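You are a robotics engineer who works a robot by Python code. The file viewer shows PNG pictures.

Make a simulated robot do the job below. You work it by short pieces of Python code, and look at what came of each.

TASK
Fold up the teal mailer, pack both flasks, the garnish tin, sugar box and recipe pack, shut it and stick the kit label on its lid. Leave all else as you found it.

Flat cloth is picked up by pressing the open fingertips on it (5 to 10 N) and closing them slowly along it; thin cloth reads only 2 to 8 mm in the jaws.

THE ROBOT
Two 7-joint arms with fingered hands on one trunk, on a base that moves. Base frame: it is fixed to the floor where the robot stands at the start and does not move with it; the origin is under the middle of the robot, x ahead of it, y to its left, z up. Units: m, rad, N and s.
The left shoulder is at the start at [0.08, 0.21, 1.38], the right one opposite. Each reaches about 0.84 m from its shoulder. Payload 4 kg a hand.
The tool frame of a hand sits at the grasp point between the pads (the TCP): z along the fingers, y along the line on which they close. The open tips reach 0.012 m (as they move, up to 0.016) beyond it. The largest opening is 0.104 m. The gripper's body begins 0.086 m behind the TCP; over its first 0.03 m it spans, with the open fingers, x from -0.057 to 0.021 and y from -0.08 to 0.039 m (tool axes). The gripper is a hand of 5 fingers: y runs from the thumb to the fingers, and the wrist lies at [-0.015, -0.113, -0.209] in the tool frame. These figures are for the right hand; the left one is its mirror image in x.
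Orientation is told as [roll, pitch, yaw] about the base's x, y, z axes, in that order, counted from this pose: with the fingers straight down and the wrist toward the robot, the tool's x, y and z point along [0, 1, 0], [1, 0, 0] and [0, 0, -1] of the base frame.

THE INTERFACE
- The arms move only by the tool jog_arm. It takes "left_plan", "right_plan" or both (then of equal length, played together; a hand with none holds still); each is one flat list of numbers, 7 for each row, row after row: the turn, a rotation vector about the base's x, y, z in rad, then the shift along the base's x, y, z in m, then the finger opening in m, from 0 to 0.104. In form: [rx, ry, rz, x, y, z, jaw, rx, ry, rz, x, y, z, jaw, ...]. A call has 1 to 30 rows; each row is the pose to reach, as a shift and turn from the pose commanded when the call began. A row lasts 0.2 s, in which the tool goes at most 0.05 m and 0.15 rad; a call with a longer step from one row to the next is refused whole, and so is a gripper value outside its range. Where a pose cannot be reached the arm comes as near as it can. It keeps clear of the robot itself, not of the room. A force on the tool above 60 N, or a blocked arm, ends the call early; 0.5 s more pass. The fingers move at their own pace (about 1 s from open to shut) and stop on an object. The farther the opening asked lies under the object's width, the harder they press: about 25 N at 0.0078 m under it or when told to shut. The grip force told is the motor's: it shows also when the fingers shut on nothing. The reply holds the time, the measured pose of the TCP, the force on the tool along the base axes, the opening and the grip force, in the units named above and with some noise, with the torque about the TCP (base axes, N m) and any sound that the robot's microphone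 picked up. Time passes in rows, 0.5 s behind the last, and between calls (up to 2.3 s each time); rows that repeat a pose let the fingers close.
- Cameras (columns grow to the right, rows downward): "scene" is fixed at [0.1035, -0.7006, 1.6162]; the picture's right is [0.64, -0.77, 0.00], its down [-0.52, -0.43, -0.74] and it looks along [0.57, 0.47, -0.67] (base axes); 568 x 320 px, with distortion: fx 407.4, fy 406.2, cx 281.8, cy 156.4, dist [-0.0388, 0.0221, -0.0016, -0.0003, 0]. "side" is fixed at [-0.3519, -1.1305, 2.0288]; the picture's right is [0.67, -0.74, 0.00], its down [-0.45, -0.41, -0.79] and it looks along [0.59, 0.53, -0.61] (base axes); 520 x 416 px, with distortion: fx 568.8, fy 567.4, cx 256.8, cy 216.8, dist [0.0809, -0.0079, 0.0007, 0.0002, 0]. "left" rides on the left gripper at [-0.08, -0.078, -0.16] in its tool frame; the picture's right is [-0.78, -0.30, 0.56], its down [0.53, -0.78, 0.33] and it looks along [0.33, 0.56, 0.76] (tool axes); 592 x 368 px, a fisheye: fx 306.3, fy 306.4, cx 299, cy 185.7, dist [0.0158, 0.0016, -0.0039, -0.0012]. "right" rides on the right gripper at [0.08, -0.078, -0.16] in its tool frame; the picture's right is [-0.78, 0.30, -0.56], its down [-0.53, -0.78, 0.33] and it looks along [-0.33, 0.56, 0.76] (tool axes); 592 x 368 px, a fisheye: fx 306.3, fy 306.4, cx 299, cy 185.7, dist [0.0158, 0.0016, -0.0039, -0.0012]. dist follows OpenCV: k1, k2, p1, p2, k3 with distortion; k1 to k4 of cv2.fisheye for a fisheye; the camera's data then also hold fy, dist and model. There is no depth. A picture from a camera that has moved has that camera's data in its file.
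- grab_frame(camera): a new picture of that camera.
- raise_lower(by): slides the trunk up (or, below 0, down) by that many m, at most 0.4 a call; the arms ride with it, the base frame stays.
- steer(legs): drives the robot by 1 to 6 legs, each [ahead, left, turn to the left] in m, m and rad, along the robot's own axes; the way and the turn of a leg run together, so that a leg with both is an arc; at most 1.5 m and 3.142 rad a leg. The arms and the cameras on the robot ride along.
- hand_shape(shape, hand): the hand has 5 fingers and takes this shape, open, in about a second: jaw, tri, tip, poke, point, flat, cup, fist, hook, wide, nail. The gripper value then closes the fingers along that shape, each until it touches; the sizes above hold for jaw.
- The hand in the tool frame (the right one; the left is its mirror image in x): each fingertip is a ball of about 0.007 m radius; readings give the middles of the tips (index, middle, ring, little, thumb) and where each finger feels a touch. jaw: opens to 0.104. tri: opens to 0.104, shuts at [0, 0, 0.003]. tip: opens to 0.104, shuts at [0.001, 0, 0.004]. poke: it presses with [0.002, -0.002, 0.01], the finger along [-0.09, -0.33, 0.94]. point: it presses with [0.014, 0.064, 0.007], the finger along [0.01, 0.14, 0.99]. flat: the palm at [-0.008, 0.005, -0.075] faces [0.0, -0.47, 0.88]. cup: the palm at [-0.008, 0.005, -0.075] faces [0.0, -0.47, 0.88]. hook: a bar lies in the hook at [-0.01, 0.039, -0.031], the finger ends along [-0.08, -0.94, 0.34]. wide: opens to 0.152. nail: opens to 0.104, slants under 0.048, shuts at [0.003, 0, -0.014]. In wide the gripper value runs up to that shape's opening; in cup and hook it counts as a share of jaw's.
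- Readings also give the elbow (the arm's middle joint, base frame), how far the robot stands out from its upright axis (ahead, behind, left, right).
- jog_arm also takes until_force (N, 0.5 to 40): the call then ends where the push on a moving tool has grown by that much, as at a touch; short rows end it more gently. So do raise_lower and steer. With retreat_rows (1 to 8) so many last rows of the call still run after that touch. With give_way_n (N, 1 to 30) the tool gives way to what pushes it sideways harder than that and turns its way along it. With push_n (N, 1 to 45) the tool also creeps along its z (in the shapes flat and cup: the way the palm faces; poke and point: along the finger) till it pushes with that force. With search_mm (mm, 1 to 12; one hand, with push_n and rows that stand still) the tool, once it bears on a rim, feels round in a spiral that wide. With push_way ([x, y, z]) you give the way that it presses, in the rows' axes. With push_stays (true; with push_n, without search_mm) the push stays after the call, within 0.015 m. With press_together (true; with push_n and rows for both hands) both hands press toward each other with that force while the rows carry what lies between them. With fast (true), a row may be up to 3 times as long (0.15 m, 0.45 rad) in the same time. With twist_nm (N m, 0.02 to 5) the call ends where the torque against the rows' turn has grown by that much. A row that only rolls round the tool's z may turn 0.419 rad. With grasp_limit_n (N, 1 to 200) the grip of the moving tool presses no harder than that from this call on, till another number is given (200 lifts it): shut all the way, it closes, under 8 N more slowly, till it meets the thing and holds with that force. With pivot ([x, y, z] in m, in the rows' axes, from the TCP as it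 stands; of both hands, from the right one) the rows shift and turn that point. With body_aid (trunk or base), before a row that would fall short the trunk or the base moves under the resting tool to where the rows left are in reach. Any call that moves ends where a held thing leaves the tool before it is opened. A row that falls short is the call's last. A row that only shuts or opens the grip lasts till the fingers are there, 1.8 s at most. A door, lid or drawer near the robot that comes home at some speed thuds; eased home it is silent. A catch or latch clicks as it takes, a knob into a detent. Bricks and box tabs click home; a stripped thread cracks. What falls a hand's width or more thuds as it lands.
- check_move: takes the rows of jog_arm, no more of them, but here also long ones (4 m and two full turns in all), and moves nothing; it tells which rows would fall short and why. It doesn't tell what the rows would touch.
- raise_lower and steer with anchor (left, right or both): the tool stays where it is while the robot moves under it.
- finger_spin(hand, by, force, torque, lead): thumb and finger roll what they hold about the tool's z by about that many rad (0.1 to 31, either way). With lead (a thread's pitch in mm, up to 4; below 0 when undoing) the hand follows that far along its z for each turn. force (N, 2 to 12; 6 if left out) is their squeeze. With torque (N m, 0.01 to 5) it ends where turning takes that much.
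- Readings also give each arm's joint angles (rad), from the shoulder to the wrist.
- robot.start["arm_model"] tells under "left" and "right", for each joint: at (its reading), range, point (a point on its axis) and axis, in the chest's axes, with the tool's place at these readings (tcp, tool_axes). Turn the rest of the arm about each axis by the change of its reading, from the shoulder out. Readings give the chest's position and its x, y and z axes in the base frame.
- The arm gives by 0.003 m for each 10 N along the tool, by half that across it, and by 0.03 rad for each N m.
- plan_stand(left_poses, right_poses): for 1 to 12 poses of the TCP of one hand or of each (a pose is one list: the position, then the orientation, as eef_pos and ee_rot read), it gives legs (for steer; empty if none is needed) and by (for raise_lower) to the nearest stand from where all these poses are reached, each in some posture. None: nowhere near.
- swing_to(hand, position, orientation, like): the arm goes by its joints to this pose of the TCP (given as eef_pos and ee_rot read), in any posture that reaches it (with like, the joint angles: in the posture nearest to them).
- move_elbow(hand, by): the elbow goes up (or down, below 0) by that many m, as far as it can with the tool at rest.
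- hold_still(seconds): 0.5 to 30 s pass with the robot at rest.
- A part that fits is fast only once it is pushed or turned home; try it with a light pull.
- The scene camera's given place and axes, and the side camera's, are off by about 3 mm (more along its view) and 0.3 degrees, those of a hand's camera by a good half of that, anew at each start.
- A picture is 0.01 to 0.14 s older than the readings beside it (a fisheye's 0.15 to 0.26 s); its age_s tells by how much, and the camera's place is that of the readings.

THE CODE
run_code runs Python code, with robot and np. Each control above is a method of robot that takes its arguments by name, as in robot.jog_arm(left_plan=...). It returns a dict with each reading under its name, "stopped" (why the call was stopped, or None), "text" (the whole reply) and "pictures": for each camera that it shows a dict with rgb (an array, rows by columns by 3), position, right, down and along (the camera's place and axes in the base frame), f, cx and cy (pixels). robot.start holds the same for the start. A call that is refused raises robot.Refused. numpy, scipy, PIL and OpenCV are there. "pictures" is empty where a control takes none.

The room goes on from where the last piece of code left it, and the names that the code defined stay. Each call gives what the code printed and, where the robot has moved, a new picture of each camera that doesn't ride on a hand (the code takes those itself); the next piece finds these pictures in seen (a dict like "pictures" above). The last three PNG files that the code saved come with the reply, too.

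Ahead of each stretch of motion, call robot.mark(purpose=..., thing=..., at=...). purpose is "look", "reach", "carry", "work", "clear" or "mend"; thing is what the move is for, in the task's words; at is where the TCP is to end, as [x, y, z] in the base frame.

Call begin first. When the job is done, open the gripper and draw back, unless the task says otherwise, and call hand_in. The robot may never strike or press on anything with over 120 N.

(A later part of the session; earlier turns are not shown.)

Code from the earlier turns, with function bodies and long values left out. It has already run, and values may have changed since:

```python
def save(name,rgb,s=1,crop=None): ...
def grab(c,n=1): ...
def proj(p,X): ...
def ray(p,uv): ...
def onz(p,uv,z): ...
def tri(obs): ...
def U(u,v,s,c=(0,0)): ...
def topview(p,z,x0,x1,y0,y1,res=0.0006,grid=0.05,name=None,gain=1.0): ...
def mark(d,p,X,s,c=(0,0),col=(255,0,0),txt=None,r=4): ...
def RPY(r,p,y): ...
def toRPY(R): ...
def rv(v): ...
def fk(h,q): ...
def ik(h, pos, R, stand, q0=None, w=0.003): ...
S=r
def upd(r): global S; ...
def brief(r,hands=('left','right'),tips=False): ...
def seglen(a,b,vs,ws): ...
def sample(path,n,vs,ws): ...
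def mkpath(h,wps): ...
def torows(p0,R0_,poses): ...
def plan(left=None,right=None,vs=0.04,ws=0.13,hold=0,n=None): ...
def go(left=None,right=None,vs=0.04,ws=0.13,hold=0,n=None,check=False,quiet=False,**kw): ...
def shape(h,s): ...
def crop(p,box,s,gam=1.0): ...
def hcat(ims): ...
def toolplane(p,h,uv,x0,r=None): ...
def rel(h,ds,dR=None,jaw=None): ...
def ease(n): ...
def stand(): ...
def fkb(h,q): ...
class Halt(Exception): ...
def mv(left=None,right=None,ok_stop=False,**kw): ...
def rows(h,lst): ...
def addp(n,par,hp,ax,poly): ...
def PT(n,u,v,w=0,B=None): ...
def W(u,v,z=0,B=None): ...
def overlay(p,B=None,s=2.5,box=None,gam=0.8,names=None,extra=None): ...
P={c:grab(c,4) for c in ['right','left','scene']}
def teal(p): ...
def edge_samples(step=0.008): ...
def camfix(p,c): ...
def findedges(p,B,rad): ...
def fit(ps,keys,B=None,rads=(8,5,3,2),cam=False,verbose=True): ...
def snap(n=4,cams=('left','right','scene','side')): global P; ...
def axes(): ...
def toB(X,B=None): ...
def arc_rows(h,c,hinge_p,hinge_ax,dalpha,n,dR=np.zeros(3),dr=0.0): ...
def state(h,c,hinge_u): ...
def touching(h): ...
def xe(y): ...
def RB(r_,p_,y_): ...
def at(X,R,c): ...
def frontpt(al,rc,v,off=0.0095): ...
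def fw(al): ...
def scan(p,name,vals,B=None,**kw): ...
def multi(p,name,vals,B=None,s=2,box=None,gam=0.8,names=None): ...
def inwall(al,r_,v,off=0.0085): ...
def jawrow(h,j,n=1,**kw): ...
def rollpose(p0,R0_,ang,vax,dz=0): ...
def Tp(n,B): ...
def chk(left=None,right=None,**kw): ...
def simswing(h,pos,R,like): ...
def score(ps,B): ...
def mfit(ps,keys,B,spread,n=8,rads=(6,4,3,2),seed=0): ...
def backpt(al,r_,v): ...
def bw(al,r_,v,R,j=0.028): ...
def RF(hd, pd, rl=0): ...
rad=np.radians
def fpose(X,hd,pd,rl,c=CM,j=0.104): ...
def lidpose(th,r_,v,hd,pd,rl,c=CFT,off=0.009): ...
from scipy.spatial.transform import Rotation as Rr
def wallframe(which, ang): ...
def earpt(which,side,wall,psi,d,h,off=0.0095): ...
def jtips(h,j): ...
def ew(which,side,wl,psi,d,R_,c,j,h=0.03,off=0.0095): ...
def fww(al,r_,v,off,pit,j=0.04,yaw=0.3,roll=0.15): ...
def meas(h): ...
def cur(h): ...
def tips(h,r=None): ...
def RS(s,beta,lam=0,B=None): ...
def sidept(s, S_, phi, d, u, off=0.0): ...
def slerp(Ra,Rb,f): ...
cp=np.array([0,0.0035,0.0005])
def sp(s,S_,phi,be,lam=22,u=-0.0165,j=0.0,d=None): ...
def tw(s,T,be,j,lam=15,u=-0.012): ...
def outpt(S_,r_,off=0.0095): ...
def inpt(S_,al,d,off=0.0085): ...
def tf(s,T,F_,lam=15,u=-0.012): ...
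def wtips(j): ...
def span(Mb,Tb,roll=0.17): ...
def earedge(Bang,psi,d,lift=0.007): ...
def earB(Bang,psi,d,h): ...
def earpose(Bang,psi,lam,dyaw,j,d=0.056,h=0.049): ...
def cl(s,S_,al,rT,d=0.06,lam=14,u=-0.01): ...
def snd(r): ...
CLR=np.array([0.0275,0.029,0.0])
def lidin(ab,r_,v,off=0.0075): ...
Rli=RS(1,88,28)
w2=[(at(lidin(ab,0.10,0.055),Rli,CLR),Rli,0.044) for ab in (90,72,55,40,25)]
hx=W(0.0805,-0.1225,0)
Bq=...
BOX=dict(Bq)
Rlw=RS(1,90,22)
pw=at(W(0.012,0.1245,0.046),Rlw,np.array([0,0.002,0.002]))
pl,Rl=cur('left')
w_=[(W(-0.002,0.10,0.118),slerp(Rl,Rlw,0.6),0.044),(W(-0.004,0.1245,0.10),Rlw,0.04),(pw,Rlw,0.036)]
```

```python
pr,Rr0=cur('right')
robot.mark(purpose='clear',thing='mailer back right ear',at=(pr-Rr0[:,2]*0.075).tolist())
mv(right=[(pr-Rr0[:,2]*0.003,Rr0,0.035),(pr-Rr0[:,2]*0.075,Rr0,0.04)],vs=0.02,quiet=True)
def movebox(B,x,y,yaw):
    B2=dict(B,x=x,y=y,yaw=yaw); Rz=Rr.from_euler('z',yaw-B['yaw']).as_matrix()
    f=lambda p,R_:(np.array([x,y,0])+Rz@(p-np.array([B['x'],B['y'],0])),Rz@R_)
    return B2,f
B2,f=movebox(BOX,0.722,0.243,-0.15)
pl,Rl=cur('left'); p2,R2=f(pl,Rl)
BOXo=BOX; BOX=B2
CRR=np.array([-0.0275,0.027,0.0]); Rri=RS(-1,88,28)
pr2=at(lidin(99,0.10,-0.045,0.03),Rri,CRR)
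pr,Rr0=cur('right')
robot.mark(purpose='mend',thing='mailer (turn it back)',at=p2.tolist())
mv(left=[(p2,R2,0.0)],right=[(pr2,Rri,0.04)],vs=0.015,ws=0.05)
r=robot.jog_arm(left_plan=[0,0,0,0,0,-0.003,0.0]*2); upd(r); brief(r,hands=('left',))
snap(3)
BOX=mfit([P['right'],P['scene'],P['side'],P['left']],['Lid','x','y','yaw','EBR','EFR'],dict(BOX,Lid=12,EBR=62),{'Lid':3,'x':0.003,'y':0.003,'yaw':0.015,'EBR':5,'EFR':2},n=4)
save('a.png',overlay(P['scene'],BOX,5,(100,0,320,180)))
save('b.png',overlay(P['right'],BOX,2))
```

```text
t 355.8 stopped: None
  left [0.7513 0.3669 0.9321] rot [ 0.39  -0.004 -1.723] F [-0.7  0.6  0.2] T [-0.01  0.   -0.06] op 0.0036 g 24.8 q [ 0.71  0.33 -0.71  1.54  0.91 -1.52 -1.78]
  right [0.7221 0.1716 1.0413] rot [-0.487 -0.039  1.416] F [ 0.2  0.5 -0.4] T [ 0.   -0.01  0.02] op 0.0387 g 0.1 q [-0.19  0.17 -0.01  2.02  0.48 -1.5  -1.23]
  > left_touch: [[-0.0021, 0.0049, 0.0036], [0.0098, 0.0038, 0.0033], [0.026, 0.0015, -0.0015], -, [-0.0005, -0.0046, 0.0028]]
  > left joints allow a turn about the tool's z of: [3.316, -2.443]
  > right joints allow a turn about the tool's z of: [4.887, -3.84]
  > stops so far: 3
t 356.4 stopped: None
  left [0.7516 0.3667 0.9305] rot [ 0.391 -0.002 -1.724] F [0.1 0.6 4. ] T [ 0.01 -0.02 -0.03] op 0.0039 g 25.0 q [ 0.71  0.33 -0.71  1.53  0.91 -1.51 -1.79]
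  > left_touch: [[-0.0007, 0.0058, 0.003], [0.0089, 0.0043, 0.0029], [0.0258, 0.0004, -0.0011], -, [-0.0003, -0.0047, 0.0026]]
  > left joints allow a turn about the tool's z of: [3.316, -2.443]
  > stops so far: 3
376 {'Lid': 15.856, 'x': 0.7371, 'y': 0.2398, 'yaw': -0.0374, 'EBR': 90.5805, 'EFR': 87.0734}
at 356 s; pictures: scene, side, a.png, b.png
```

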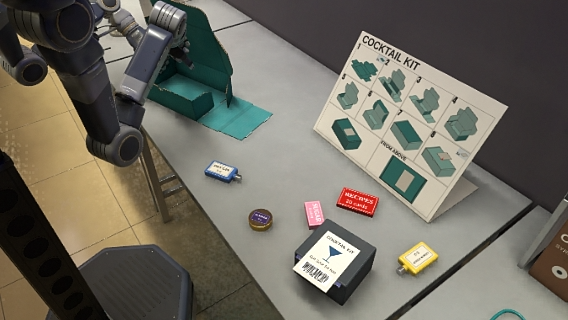

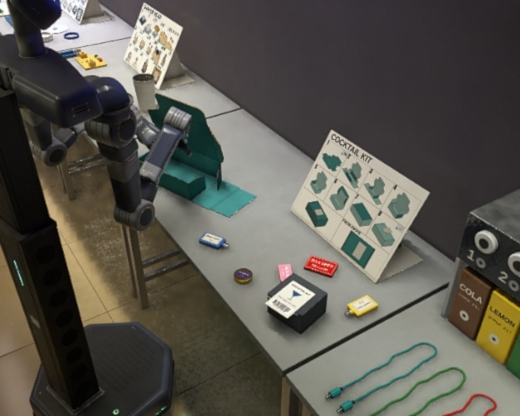

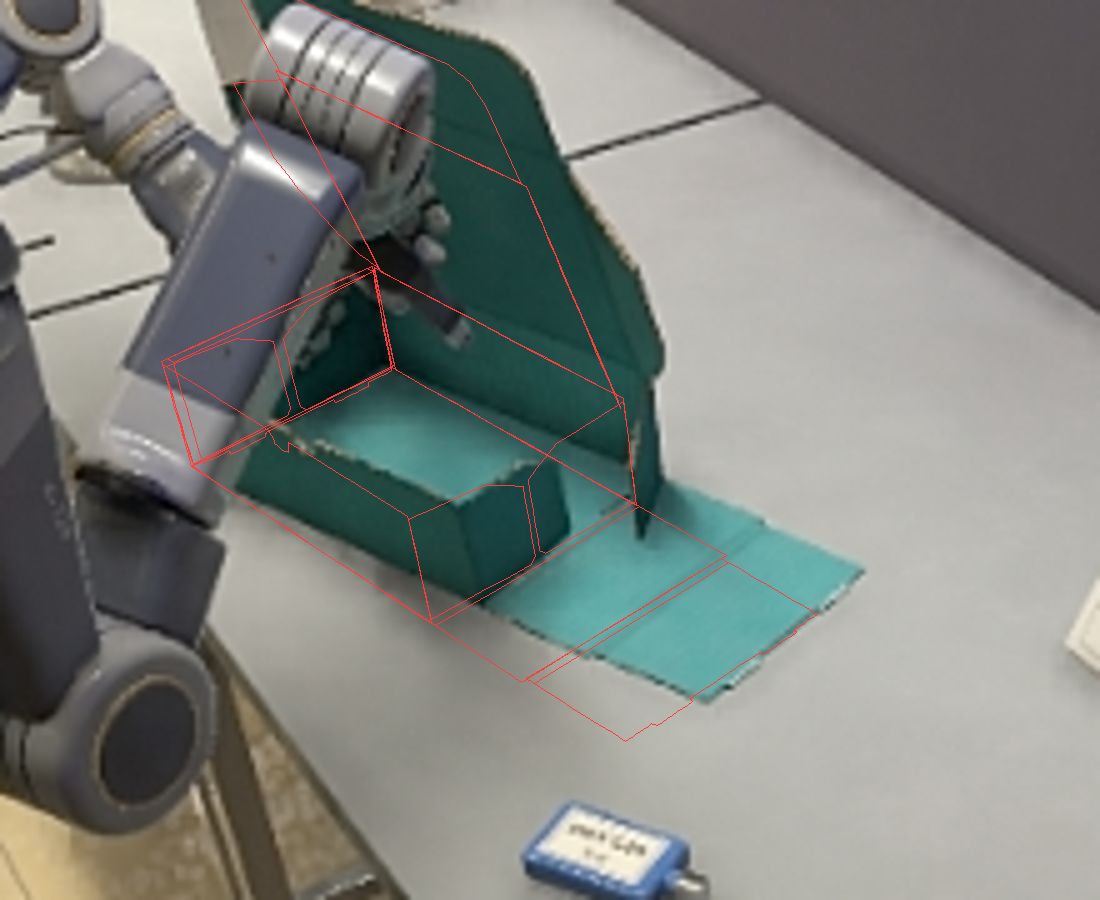

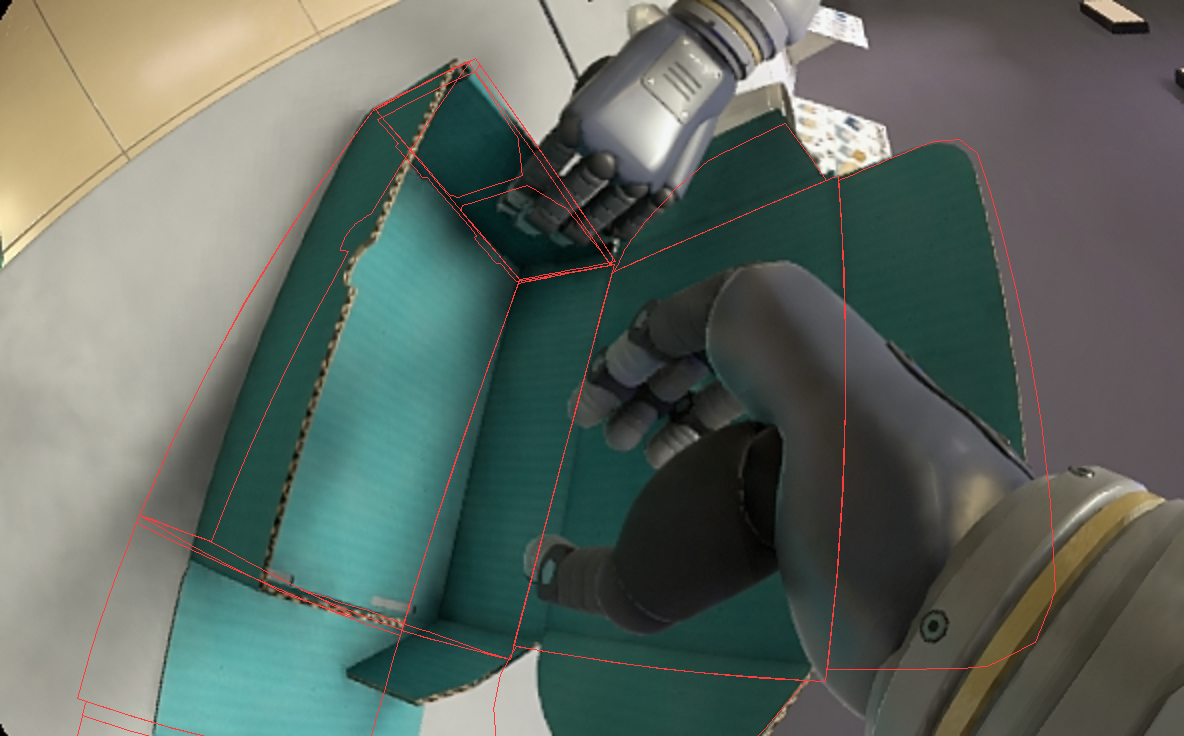

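```python
BOX=mfit([P['right'],P['scene'],P['side'],P['left']],['Lid','x','y','yaw','EBR','EFR'],dict(BOX,x=0.752,y=0.242,yaw=0.07,Lid=13,EBR=52),{'Lid':3,'x':0.003,'y':0.003,'yaw':0.02,'EBR':4,'EFR':2},n=5)
save('a.png',overlay(P['scene'],BOX,5,(100,0,320,180)))
save('b.png',overlay(P['right'],BOX,2))
save('c.png',overlay(P['left'],BOX,2))
print([toB(t,BOX).round(4) for t in tips('left')]);print([toB(t,BOX).round(4) for t in tips('right')])
```

```text
740 {'Lid': 14.471, 'x': 0.7505, 'y': 0.2405, 'yaw': 0.0942, 'EBR': 64.3395, 'EFR': 87.2864}
[array([0.0119, 0.1165, 0.0429]), array([0.0219, 0.1156, 0.0482]), array([0.0353, 0.1151, 0.0585]), array([0.0462, 0.1136, 0.0747]), array([0.0148, 0.1347, 0.0455])]
[array([-0.0322, -0.0393,  0.153 ]), array([-0.0178, -0.0423,  0.1603]), array([-0.0047, -0.0456,  0.1706]), array([ 0.0026, -0.0477,  0.189 ]), array([-0.0408, -0.0933,  0.1538])]
at 356 s; pictures: a.png, b.png, c.png
```

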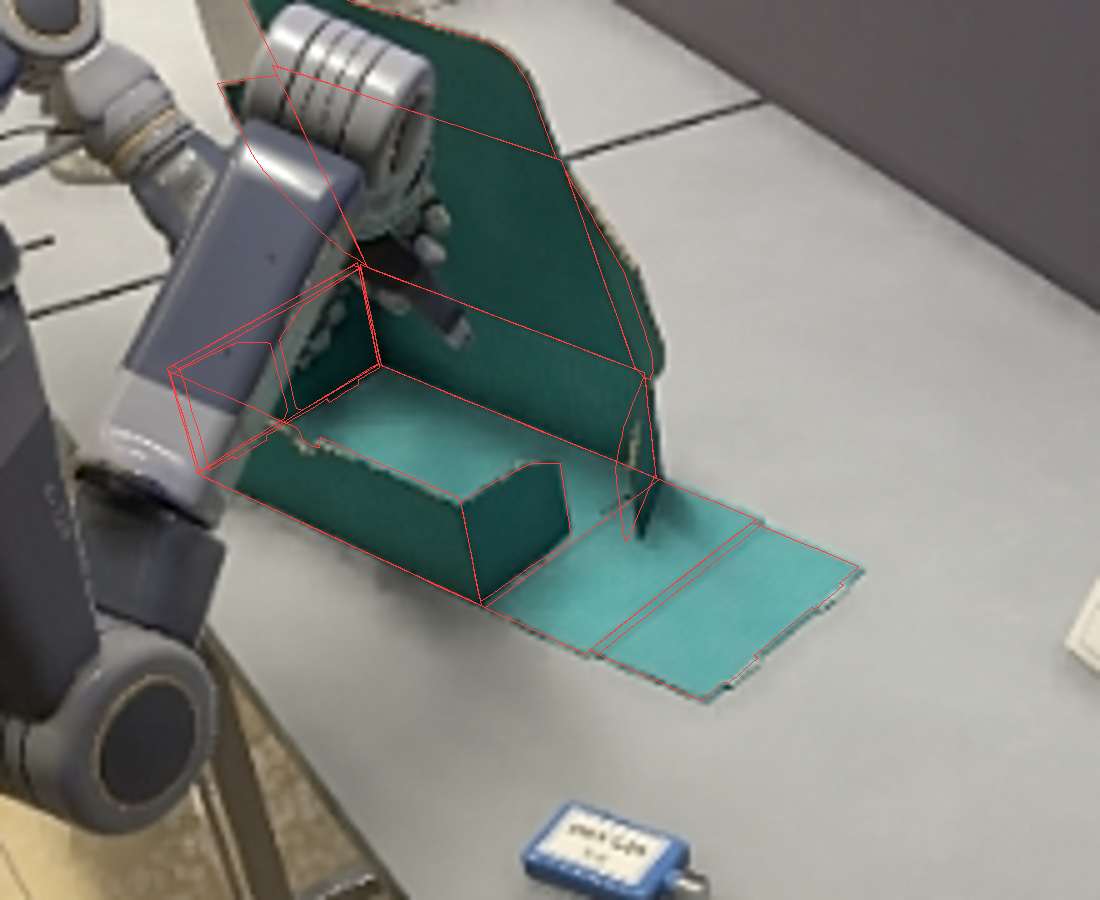

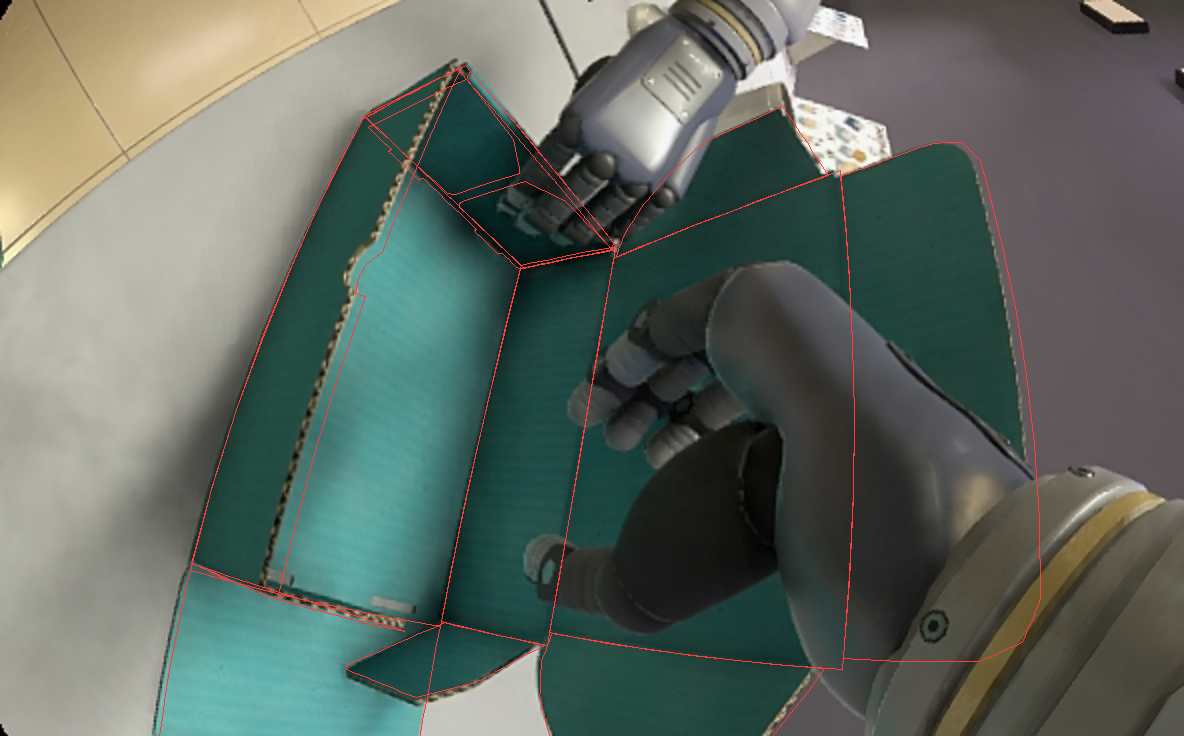

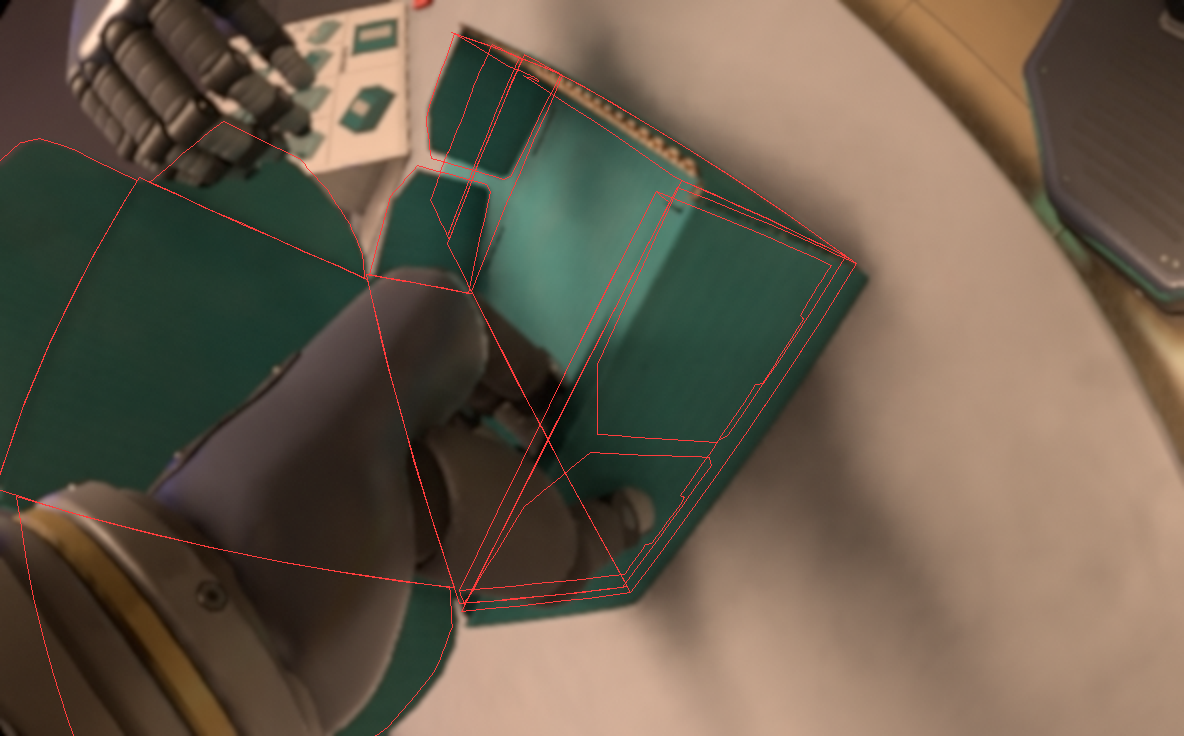

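```python
import inspect, time
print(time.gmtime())
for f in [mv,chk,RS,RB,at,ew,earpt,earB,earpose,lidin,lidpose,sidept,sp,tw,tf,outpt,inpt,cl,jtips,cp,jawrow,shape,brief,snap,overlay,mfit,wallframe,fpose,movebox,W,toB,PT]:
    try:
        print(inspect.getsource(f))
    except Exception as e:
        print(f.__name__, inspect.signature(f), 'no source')
print(BOX)
```

```text
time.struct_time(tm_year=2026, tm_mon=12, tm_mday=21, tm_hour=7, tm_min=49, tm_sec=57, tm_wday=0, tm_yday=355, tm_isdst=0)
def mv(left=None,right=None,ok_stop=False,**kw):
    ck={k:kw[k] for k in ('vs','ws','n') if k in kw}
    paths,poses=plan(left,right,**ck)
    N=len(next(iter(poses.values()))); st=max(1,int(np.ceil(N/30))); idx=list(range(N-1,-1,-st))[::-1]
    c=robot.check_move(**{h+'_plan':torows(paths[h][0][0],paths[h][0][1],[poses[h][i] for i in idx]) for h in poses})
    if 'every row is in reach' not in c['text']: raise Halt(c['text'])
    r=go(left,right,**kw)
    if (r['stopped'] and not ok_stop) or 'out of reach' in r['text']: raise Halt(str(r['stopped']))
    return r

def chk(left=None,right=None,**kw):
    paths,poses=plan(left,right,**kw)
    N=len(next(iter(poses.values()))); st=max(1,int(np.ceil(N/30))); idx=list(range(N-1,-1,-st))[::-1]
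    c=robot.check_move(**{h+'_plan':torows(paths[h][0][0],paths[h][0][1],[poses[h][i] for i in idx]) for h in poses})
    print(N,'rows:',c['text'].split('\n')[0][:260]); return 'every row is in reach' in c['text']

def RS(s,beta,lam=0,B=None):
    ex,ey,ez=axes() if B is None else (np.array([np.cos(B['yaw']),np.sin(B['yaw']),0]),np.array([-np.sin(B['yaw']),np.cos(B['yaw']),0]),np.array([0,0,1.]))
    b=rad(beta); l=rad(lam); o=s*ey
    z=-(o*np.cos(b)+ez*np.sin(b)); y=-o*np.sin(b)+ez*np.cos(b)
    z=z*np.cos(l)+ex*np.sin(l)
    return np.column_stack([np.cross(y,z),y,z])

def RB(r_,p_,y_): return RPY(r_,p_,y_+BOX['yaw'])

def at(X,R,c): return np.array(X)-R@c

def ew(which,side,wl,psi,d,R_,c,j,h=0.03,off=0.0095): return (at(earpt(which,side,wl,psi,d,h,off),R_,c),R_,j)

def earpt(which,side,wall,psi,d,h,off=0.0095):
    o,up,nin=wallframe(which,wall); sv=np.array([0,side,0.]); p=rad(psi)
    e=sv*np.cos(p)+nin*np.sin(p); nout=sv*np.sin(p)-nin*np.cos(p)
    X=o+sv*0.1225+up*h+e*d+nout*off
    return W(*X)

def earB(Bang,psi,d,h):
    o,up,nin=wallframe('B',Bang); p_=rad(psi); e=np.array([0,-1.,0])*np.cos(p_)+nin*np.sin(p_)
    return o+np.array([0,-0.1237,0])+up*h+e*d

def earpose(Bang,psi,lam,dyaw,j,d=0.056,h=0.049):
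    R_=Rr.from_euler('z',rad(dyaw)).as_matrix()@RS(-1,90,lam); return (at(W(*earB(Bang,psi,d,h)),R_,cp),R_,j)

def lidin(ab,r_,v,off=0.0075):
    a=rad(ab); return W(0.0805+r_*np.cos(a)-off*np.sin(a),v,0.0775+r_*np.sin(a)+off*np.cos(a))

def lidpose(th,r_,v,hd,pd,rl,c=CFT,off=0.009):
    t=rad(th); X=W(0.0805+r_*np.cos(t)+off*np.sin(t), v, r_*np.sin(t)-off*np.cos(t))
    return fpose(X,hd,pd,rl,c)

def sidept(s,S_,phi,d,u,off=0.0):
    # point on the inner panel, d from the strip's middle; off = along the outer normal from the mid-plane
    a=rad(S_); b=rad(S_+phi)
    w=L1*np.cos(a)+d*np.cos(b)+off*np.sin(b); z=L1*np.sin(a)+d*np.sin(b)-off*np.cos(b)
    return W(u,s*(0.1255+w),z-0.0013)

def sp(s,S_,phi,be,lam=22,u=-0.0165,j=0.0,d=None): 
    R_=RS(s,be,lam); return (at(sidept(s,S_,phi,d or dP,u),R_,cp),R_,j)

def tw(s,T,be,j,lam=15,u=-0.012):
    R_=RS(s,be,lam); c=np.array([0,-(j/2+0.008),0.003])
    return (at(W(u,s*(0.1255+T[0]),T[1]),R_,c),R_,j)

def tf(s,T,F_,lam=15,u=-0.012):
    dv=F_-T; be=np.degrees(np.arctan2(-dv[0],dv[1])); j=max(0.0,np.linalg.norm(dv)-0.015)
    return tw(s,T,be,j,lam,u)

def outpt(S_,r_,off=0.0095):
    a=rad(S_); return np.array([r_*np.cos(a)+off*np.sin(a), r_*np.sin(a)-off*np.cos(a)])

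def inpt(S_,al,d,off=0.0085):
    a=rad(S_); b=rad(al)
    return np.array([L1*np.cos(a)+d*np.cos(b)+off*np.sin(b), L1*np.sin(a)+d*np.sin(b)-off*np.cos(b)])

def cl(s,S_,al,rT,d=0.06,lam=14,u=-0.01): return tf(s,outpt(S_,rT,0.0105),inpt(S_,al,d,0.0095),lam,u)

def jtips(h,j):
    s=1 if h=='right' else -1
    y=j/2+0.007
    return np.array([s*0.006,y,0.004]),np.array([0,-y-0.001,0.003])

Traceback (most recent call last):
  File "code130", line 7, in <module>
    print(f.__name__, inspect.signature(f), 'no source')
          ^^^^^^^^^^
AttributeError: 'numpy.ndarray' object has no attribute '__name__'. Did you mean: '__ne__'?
at 356 s; pictures: none, as the robot has not moved
```

```python
P=snap('a',['scene','side','left','right'])
save('s1.png',P['scene']['rgb'],2)
save('s2.png',hcat([P['left']['rgb'],P['right']['rgb']]),1.5)
save('s3.png',P['side']['rgb'],2)
```

```text
Traceback (most recent call last):
  File "code132", line 1, in <module>
    P=snap('a',['scene','side','left','right'])
  File "code28", line 7, in snap
    P={c:grab(c,n) for c in cams}
         ~~~~^^^^^
  File "code2", line 4, in grab
    for i in range(n):
             ~~~~~^^^
TypeError: 'str' object cannot be interpreted as an integer
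at 356 s; pictures: none, as the robot has not moved
```

```python
P=snap(4)
save('s1.png',P['scene']['rgb'],2)
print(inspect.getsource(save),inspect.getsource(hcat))
hcat([crop(P['left'],(0,0,592,368),1.5,0.8),crop(P['right'],(0,0,592,368),1.5,0.8)]).save('s2.png')
save('s3.png',P['side']['rgb'],2)
```

```text
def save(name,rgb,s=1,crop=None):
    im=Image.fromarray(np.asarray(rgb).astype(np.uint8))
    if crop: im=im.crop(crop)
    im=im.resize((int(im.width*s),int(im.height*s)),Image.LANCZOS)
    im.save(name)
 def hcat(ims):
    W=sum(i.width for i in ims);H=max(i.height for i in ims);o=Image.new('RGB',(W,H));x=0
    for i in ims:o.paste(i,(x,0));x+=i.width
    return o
at 356 s; pictures: s1.png, s2.png, s3.png
```

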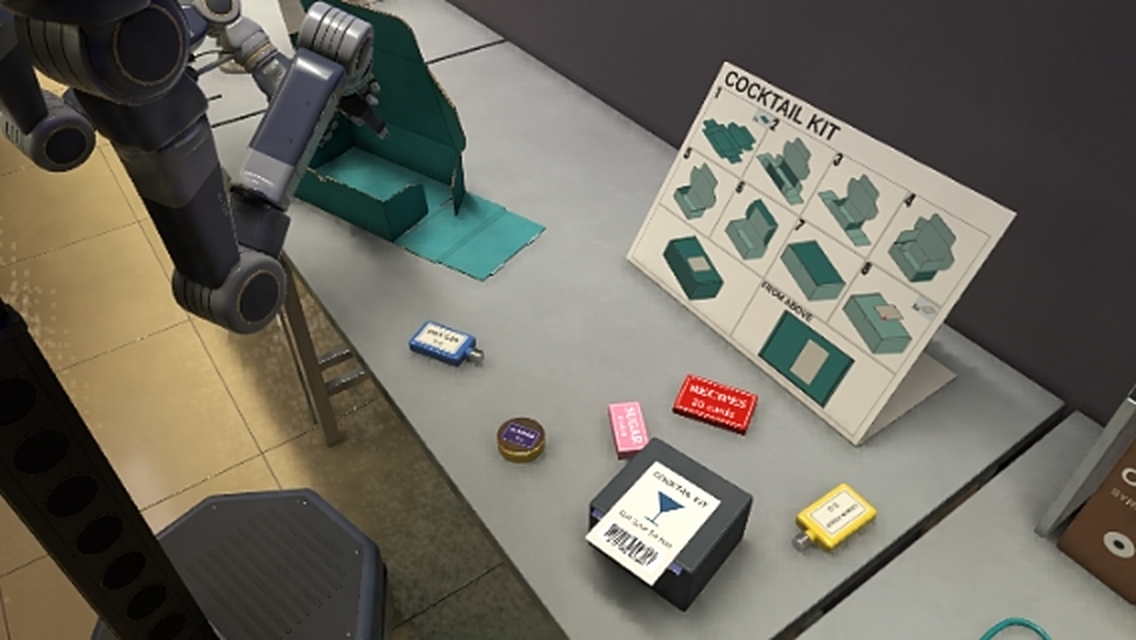

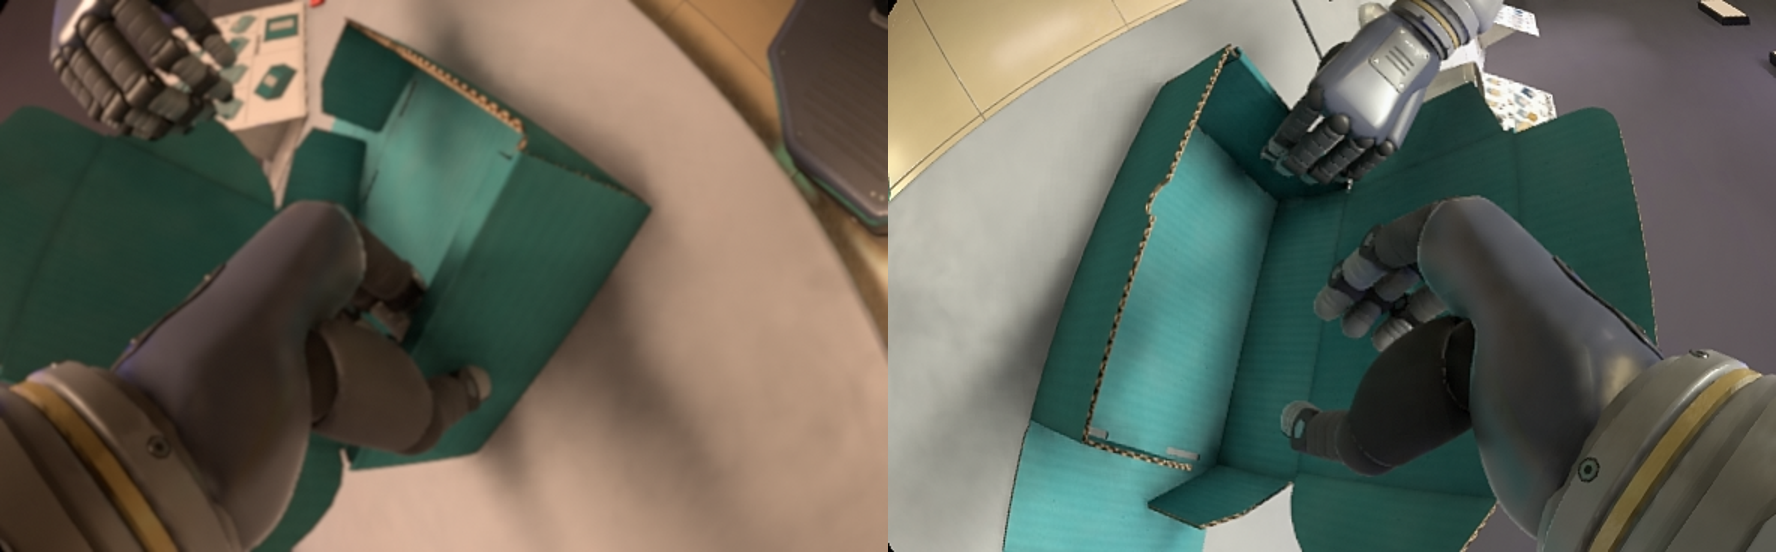

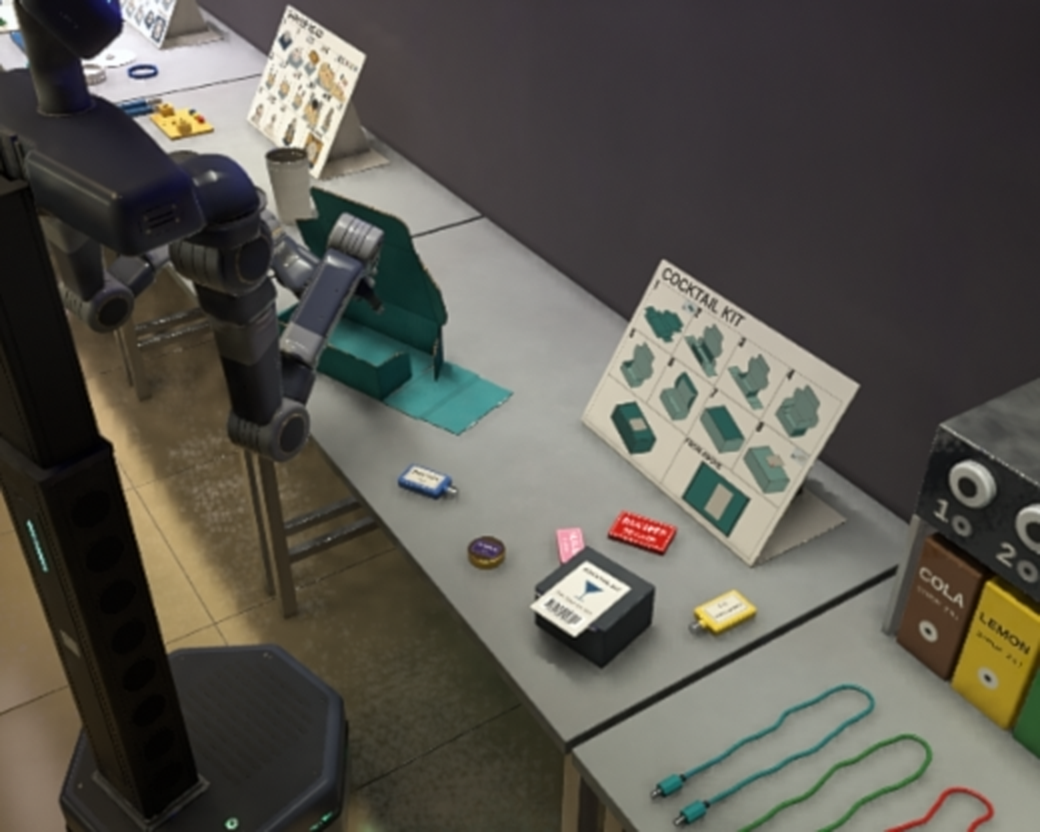

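```python
brief(S,tips=True)
B2=mfit([P['right'],P['scene']],['x','y','yaw','F','B','Lid','EBR','EFR','WR'],BOX,{'x':0.003,'y':0.003,'yaw':0.03,'EBR':10,'Lid':4},n=5)
overlay(P['right'],B2,2.5).save('s1.png')
overlay(P['scene'],B2,5,(110,0,300,150)).save('s2.png')
overlay(P['left'],B2,2.5).save('s3.png')
print([ (k,round(float(v),3)) for k,v in B2.items()])
```

```text
t 356.4 stopped: None
  left [0.7516 0.3667 0.9305] rot [ 0.391 -0.002 -1.724] F [0.1 0.6 4. ] T [ 0.01 -0.02 -0.03] op 0.0039 g 25.0 q [ 0.71  0.33 -0.71  1.53  0.91 -1.51 -1.79]
    tips [[-0.0006, 0.009, 0.0047], [0.0106, 0.0074, 0.0036], [0.0266, 0.0047, -0.0009], [0.0429, 0.0035, -0.0117], [-0.0011, -0.0093, 0.0017]]
  right [0.7218 0.1714 1.0409] rot [-0.487 -0.039  1.418] F [-0.1 -1.4 -0.2] T [-0.02  0.   -0.02] op 0.0387 g 0.0 q [-0.19  0.16 -0.01  2.02  0.48 -1.5  -1.24]
    tips [[0.0061, 0.0265, 0.0035], [-0.0103, 0.0274, 0.004], [-0.0271, 0.0278, 0.0012], [-0.0424, 0.0282, -0.0115], [0.0004, -0.0279, 0.0032]]
  > left_touch: [[-0.0007, 0.0058, 0.003], [0.0089, 0.0043, 0.0029], [0.0258, 0.0004, -0.0011], -, [-0.0003, -0.0047, 0.0026]]
  > left joints allow a turn about the tool's z of: [3.316, -2.443]
  > stops so far: 3
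464 {'x': 0.75, 'y': 0.2389, 'yaw': 0.0867, 'F': 83.3318, 'B': 89.8481, 'Lid': 15.8793, 'EBR': 66.1934, 'EFR': 87.8475, 'WR': 25.4954}
[('x', 0.75), ('y', 0.239), ('yaw', 0.087), ('F', 83.332), ('B', 89.848), ('Lid', 15.879), ('WR', 25.495), ('T', 1.0), ('EBR', 66.193), ('EFR', 87.847), ('EBL', 90.0), ('EFL', 90.0), ('SL', 90.0), ('ML', 90.0), ('IL', 90.0)]
at 356 s; pictures: s1.png, s2.png, s3.png
```

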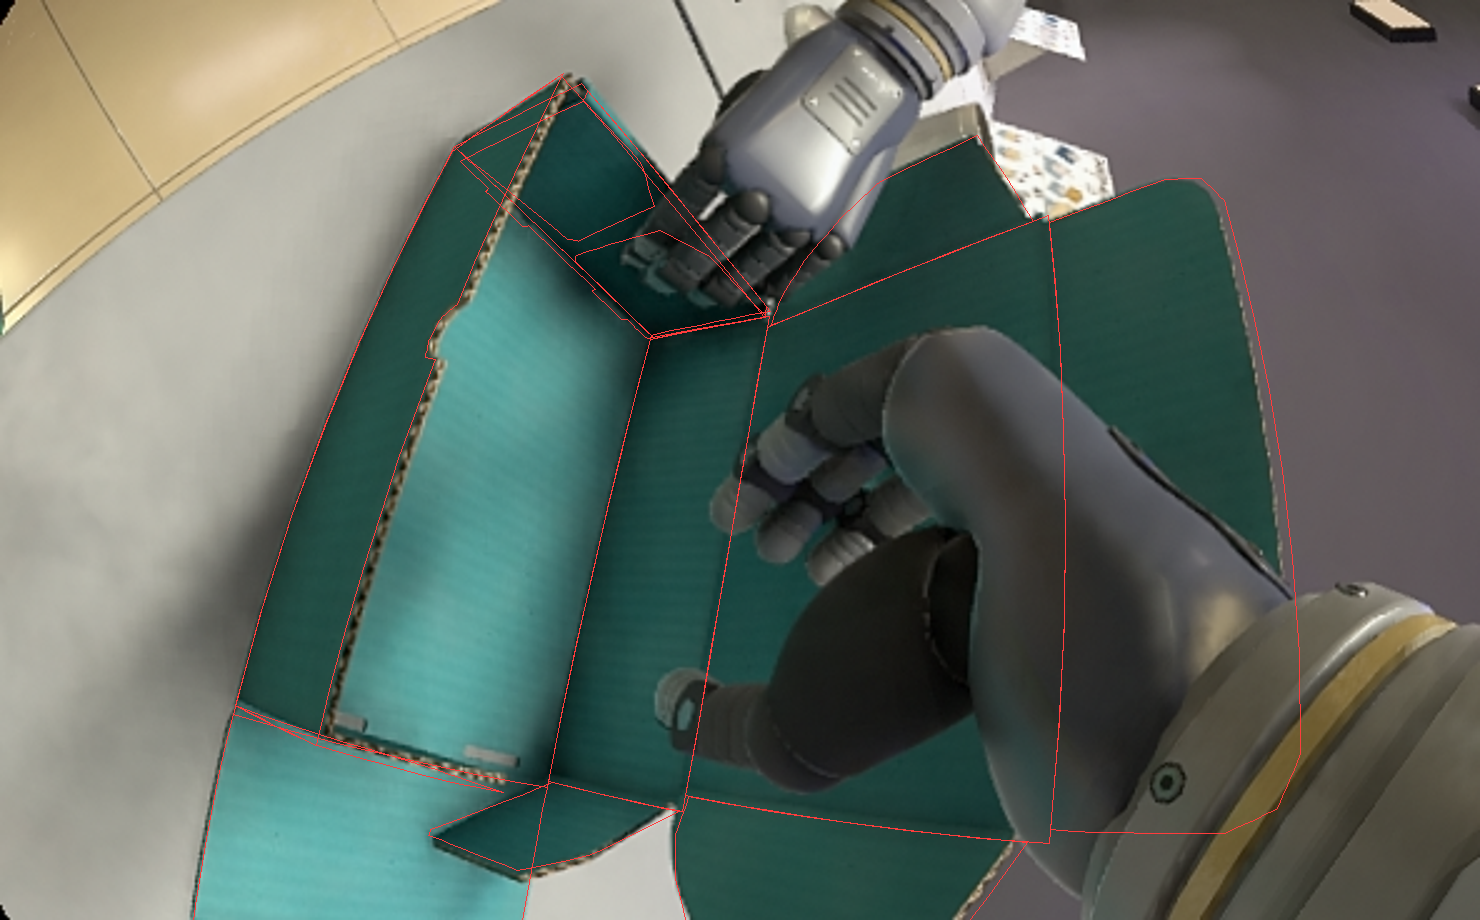

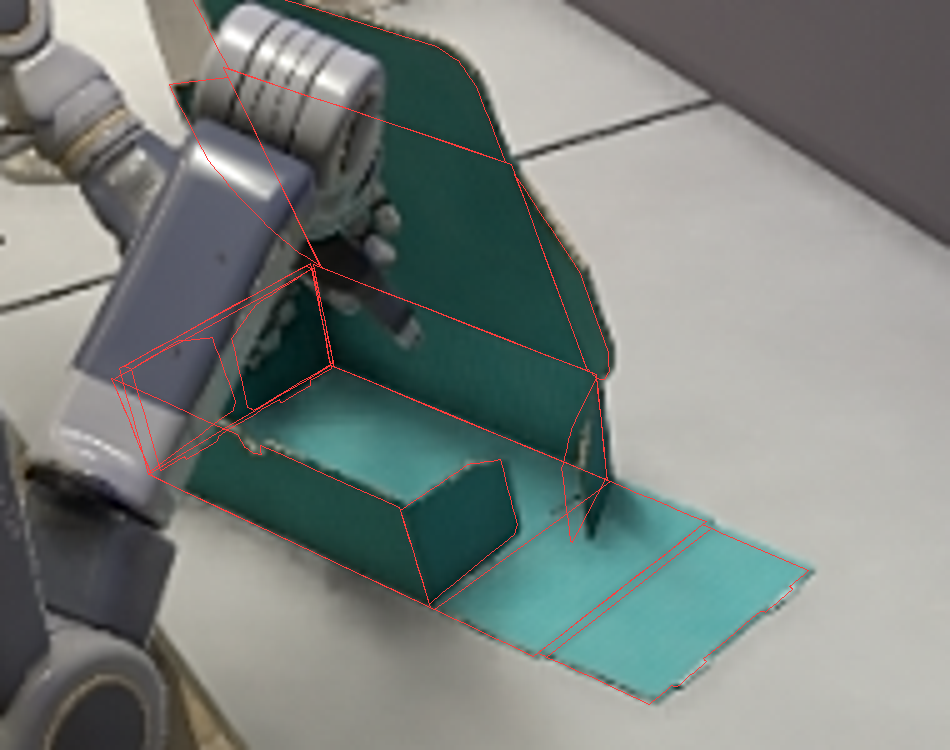

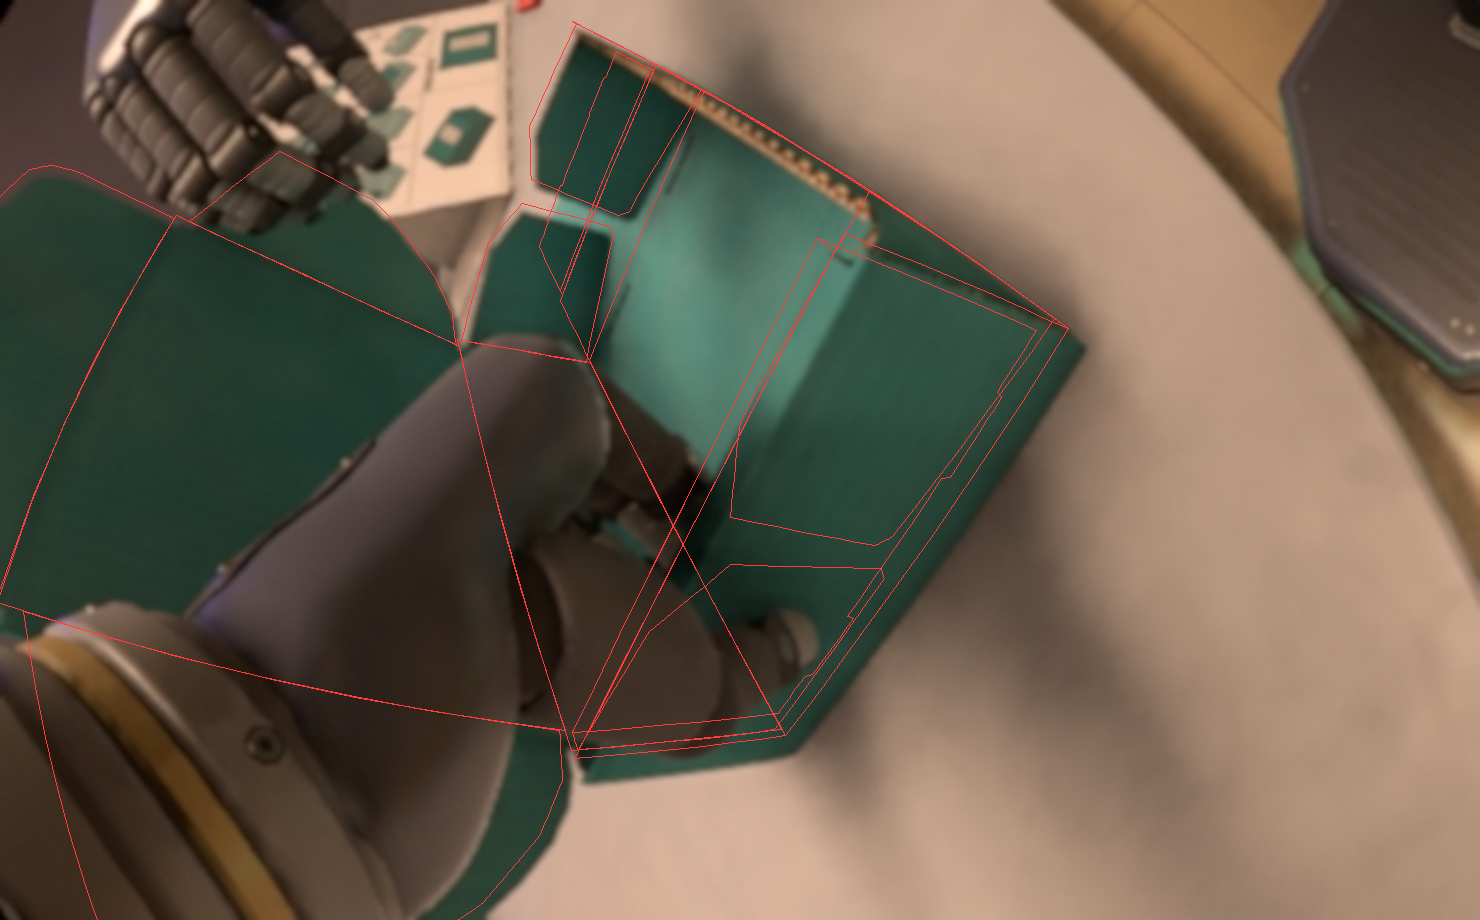

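```python
BOX.update({k:B2[k] for k in ('x','y','yaw','Lid','WR')}); BOX['EBR']=60; BOX['F']=86
Rl=RS(-1,88,30)
path=[(at(lidin(ab,0.115,-0.005,off),Rl,CRR),Rl,0.04) for ab,off in ((106,0.03),(95,0.018),(80,0.012),(62,0.008),(42,0.0075))]
print([np.round(toB(p[0]),3) for p in path], toB(meas('right')[0]))
print(chk(right=path,vs=0.02))
robot.mark(purpose='work',thing='teal mailer (hold it down)',at=list(map(float,meas('left')[0])))
r=jawrow('left',0.0,n=5,push_n=20,push_way=[0,0,-1],push_stays=True)
```

```text
[array([-0.004, -0.032,  0.165]), array([ 0.029, -0.032,  0.176]), array([ 0.065, -0.032,  0.178]), array([ 0.104, -0.032,  0.168]), array([ 0.137, -0.032,  0.145])] [-0.0339 -0.0648  0.1579]
10 rows: every row is in reach
True
t 357.7 stopped: None
  left [0.754  0.3671 0.9291] rot [ 0.405 -0.003 -1.718] F [ 2.7  0.4 22.2] T [-0.04  0.02  0.21] op 0.0042 g 24.8 q [ 0.71  0.32 -0.7   1.53  0.91 -1.49 -1.8 ]
  > left_mean force: [-0.05, 1.4, 16.47]
  > left_still pressing with: 20
  > left_touch: [[-0.0111, 0.0074, 0.0042], [0.0105, 0.0029, 0.0017], [0.0258, -0.0001, -0.0019], -, [-0.0017, -0.0044, 0.0018]]
  > right_mean force: [-0.04, -0.04, 0.08]
  > left joints allow a turn about the tool's z of: [3.316, -2.443]
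  > stops so far: 3
at 358 s; pictures: scene, side
```

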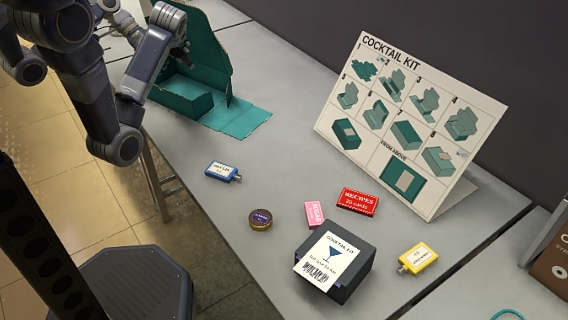

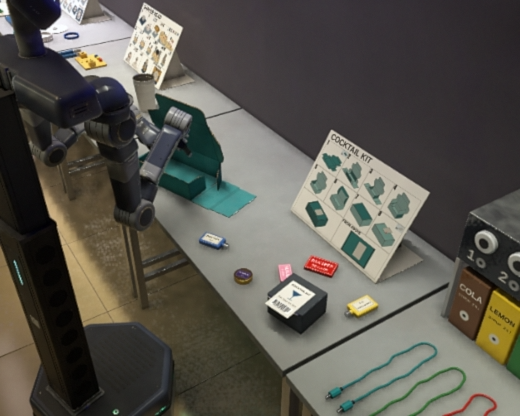

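```python
robot.mark(purpose='work',thing='teal mailer (push the lid back)',at=list(map(float,path[-1][0])))
r=mv(right=path[:4],vs=0.02,quiet=True); brief(r)
P=snap(3)
B2=mfit([P['right'],P['scene']],['x','y','yaw','F','B','Lid','EBR'],dict(BOX,Lid=-25),{'x':0.003,'y':0.003,'yaw':0.03,'EBR':10,'Lid':6,'B':3},n=5)
overlay(P['right'],B2,2).save('s1.png')
overlay(P['scene'],B2,5,(110,0,300,150)).save('s2.png')
```

```text
t 359.7 stopped: None
  left [0.7539 0.3673 0.9291] rot [ 0.406 -0.006 -1.714] F [ 4.9  0.9 19.6] T [-0.05 -0.03  0.2 ] op 0.0042 g 25.2 q [ 0.71  0.32 -0.7   1.53  0.91 -1.49 -1.8 ]
  right [0.8565 0.2135 1.0511] rot [-0.523 -0.036  1.658] F [-0.6  0.5 -0.5] T [ 0.01 -0.01  0.08] op 0.0395 g 0.0 q [-0.16  0.63 -0.02  1.41  0.64 -1.46 -1.52]
  > left_still pressing with: 20
  > left_touch: [[-0.0108, 0.0071, 0.0041], [0.01, 0.003, 0.0019], [0.0261, -0.0005, -0.0011], -, [-0.0018, -0.0048, 0.0024]]
  > right_touch: [-, -, [-0.0295, 0.0271, 0.0085], -, -]
  > right joints allow a turn about the tool's z of: [4.538, -2.269]
  > stops so far: 3
319 {'x': 0.7582, 'y': 0.24, 'yaw': 0.0783, 'F': 86.5181, 'B': 87.9267, 'Lid': -20.735, 'EBR': 62.2036}
at 360 s; pictures: scene, side, s1.png, s2.png
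```

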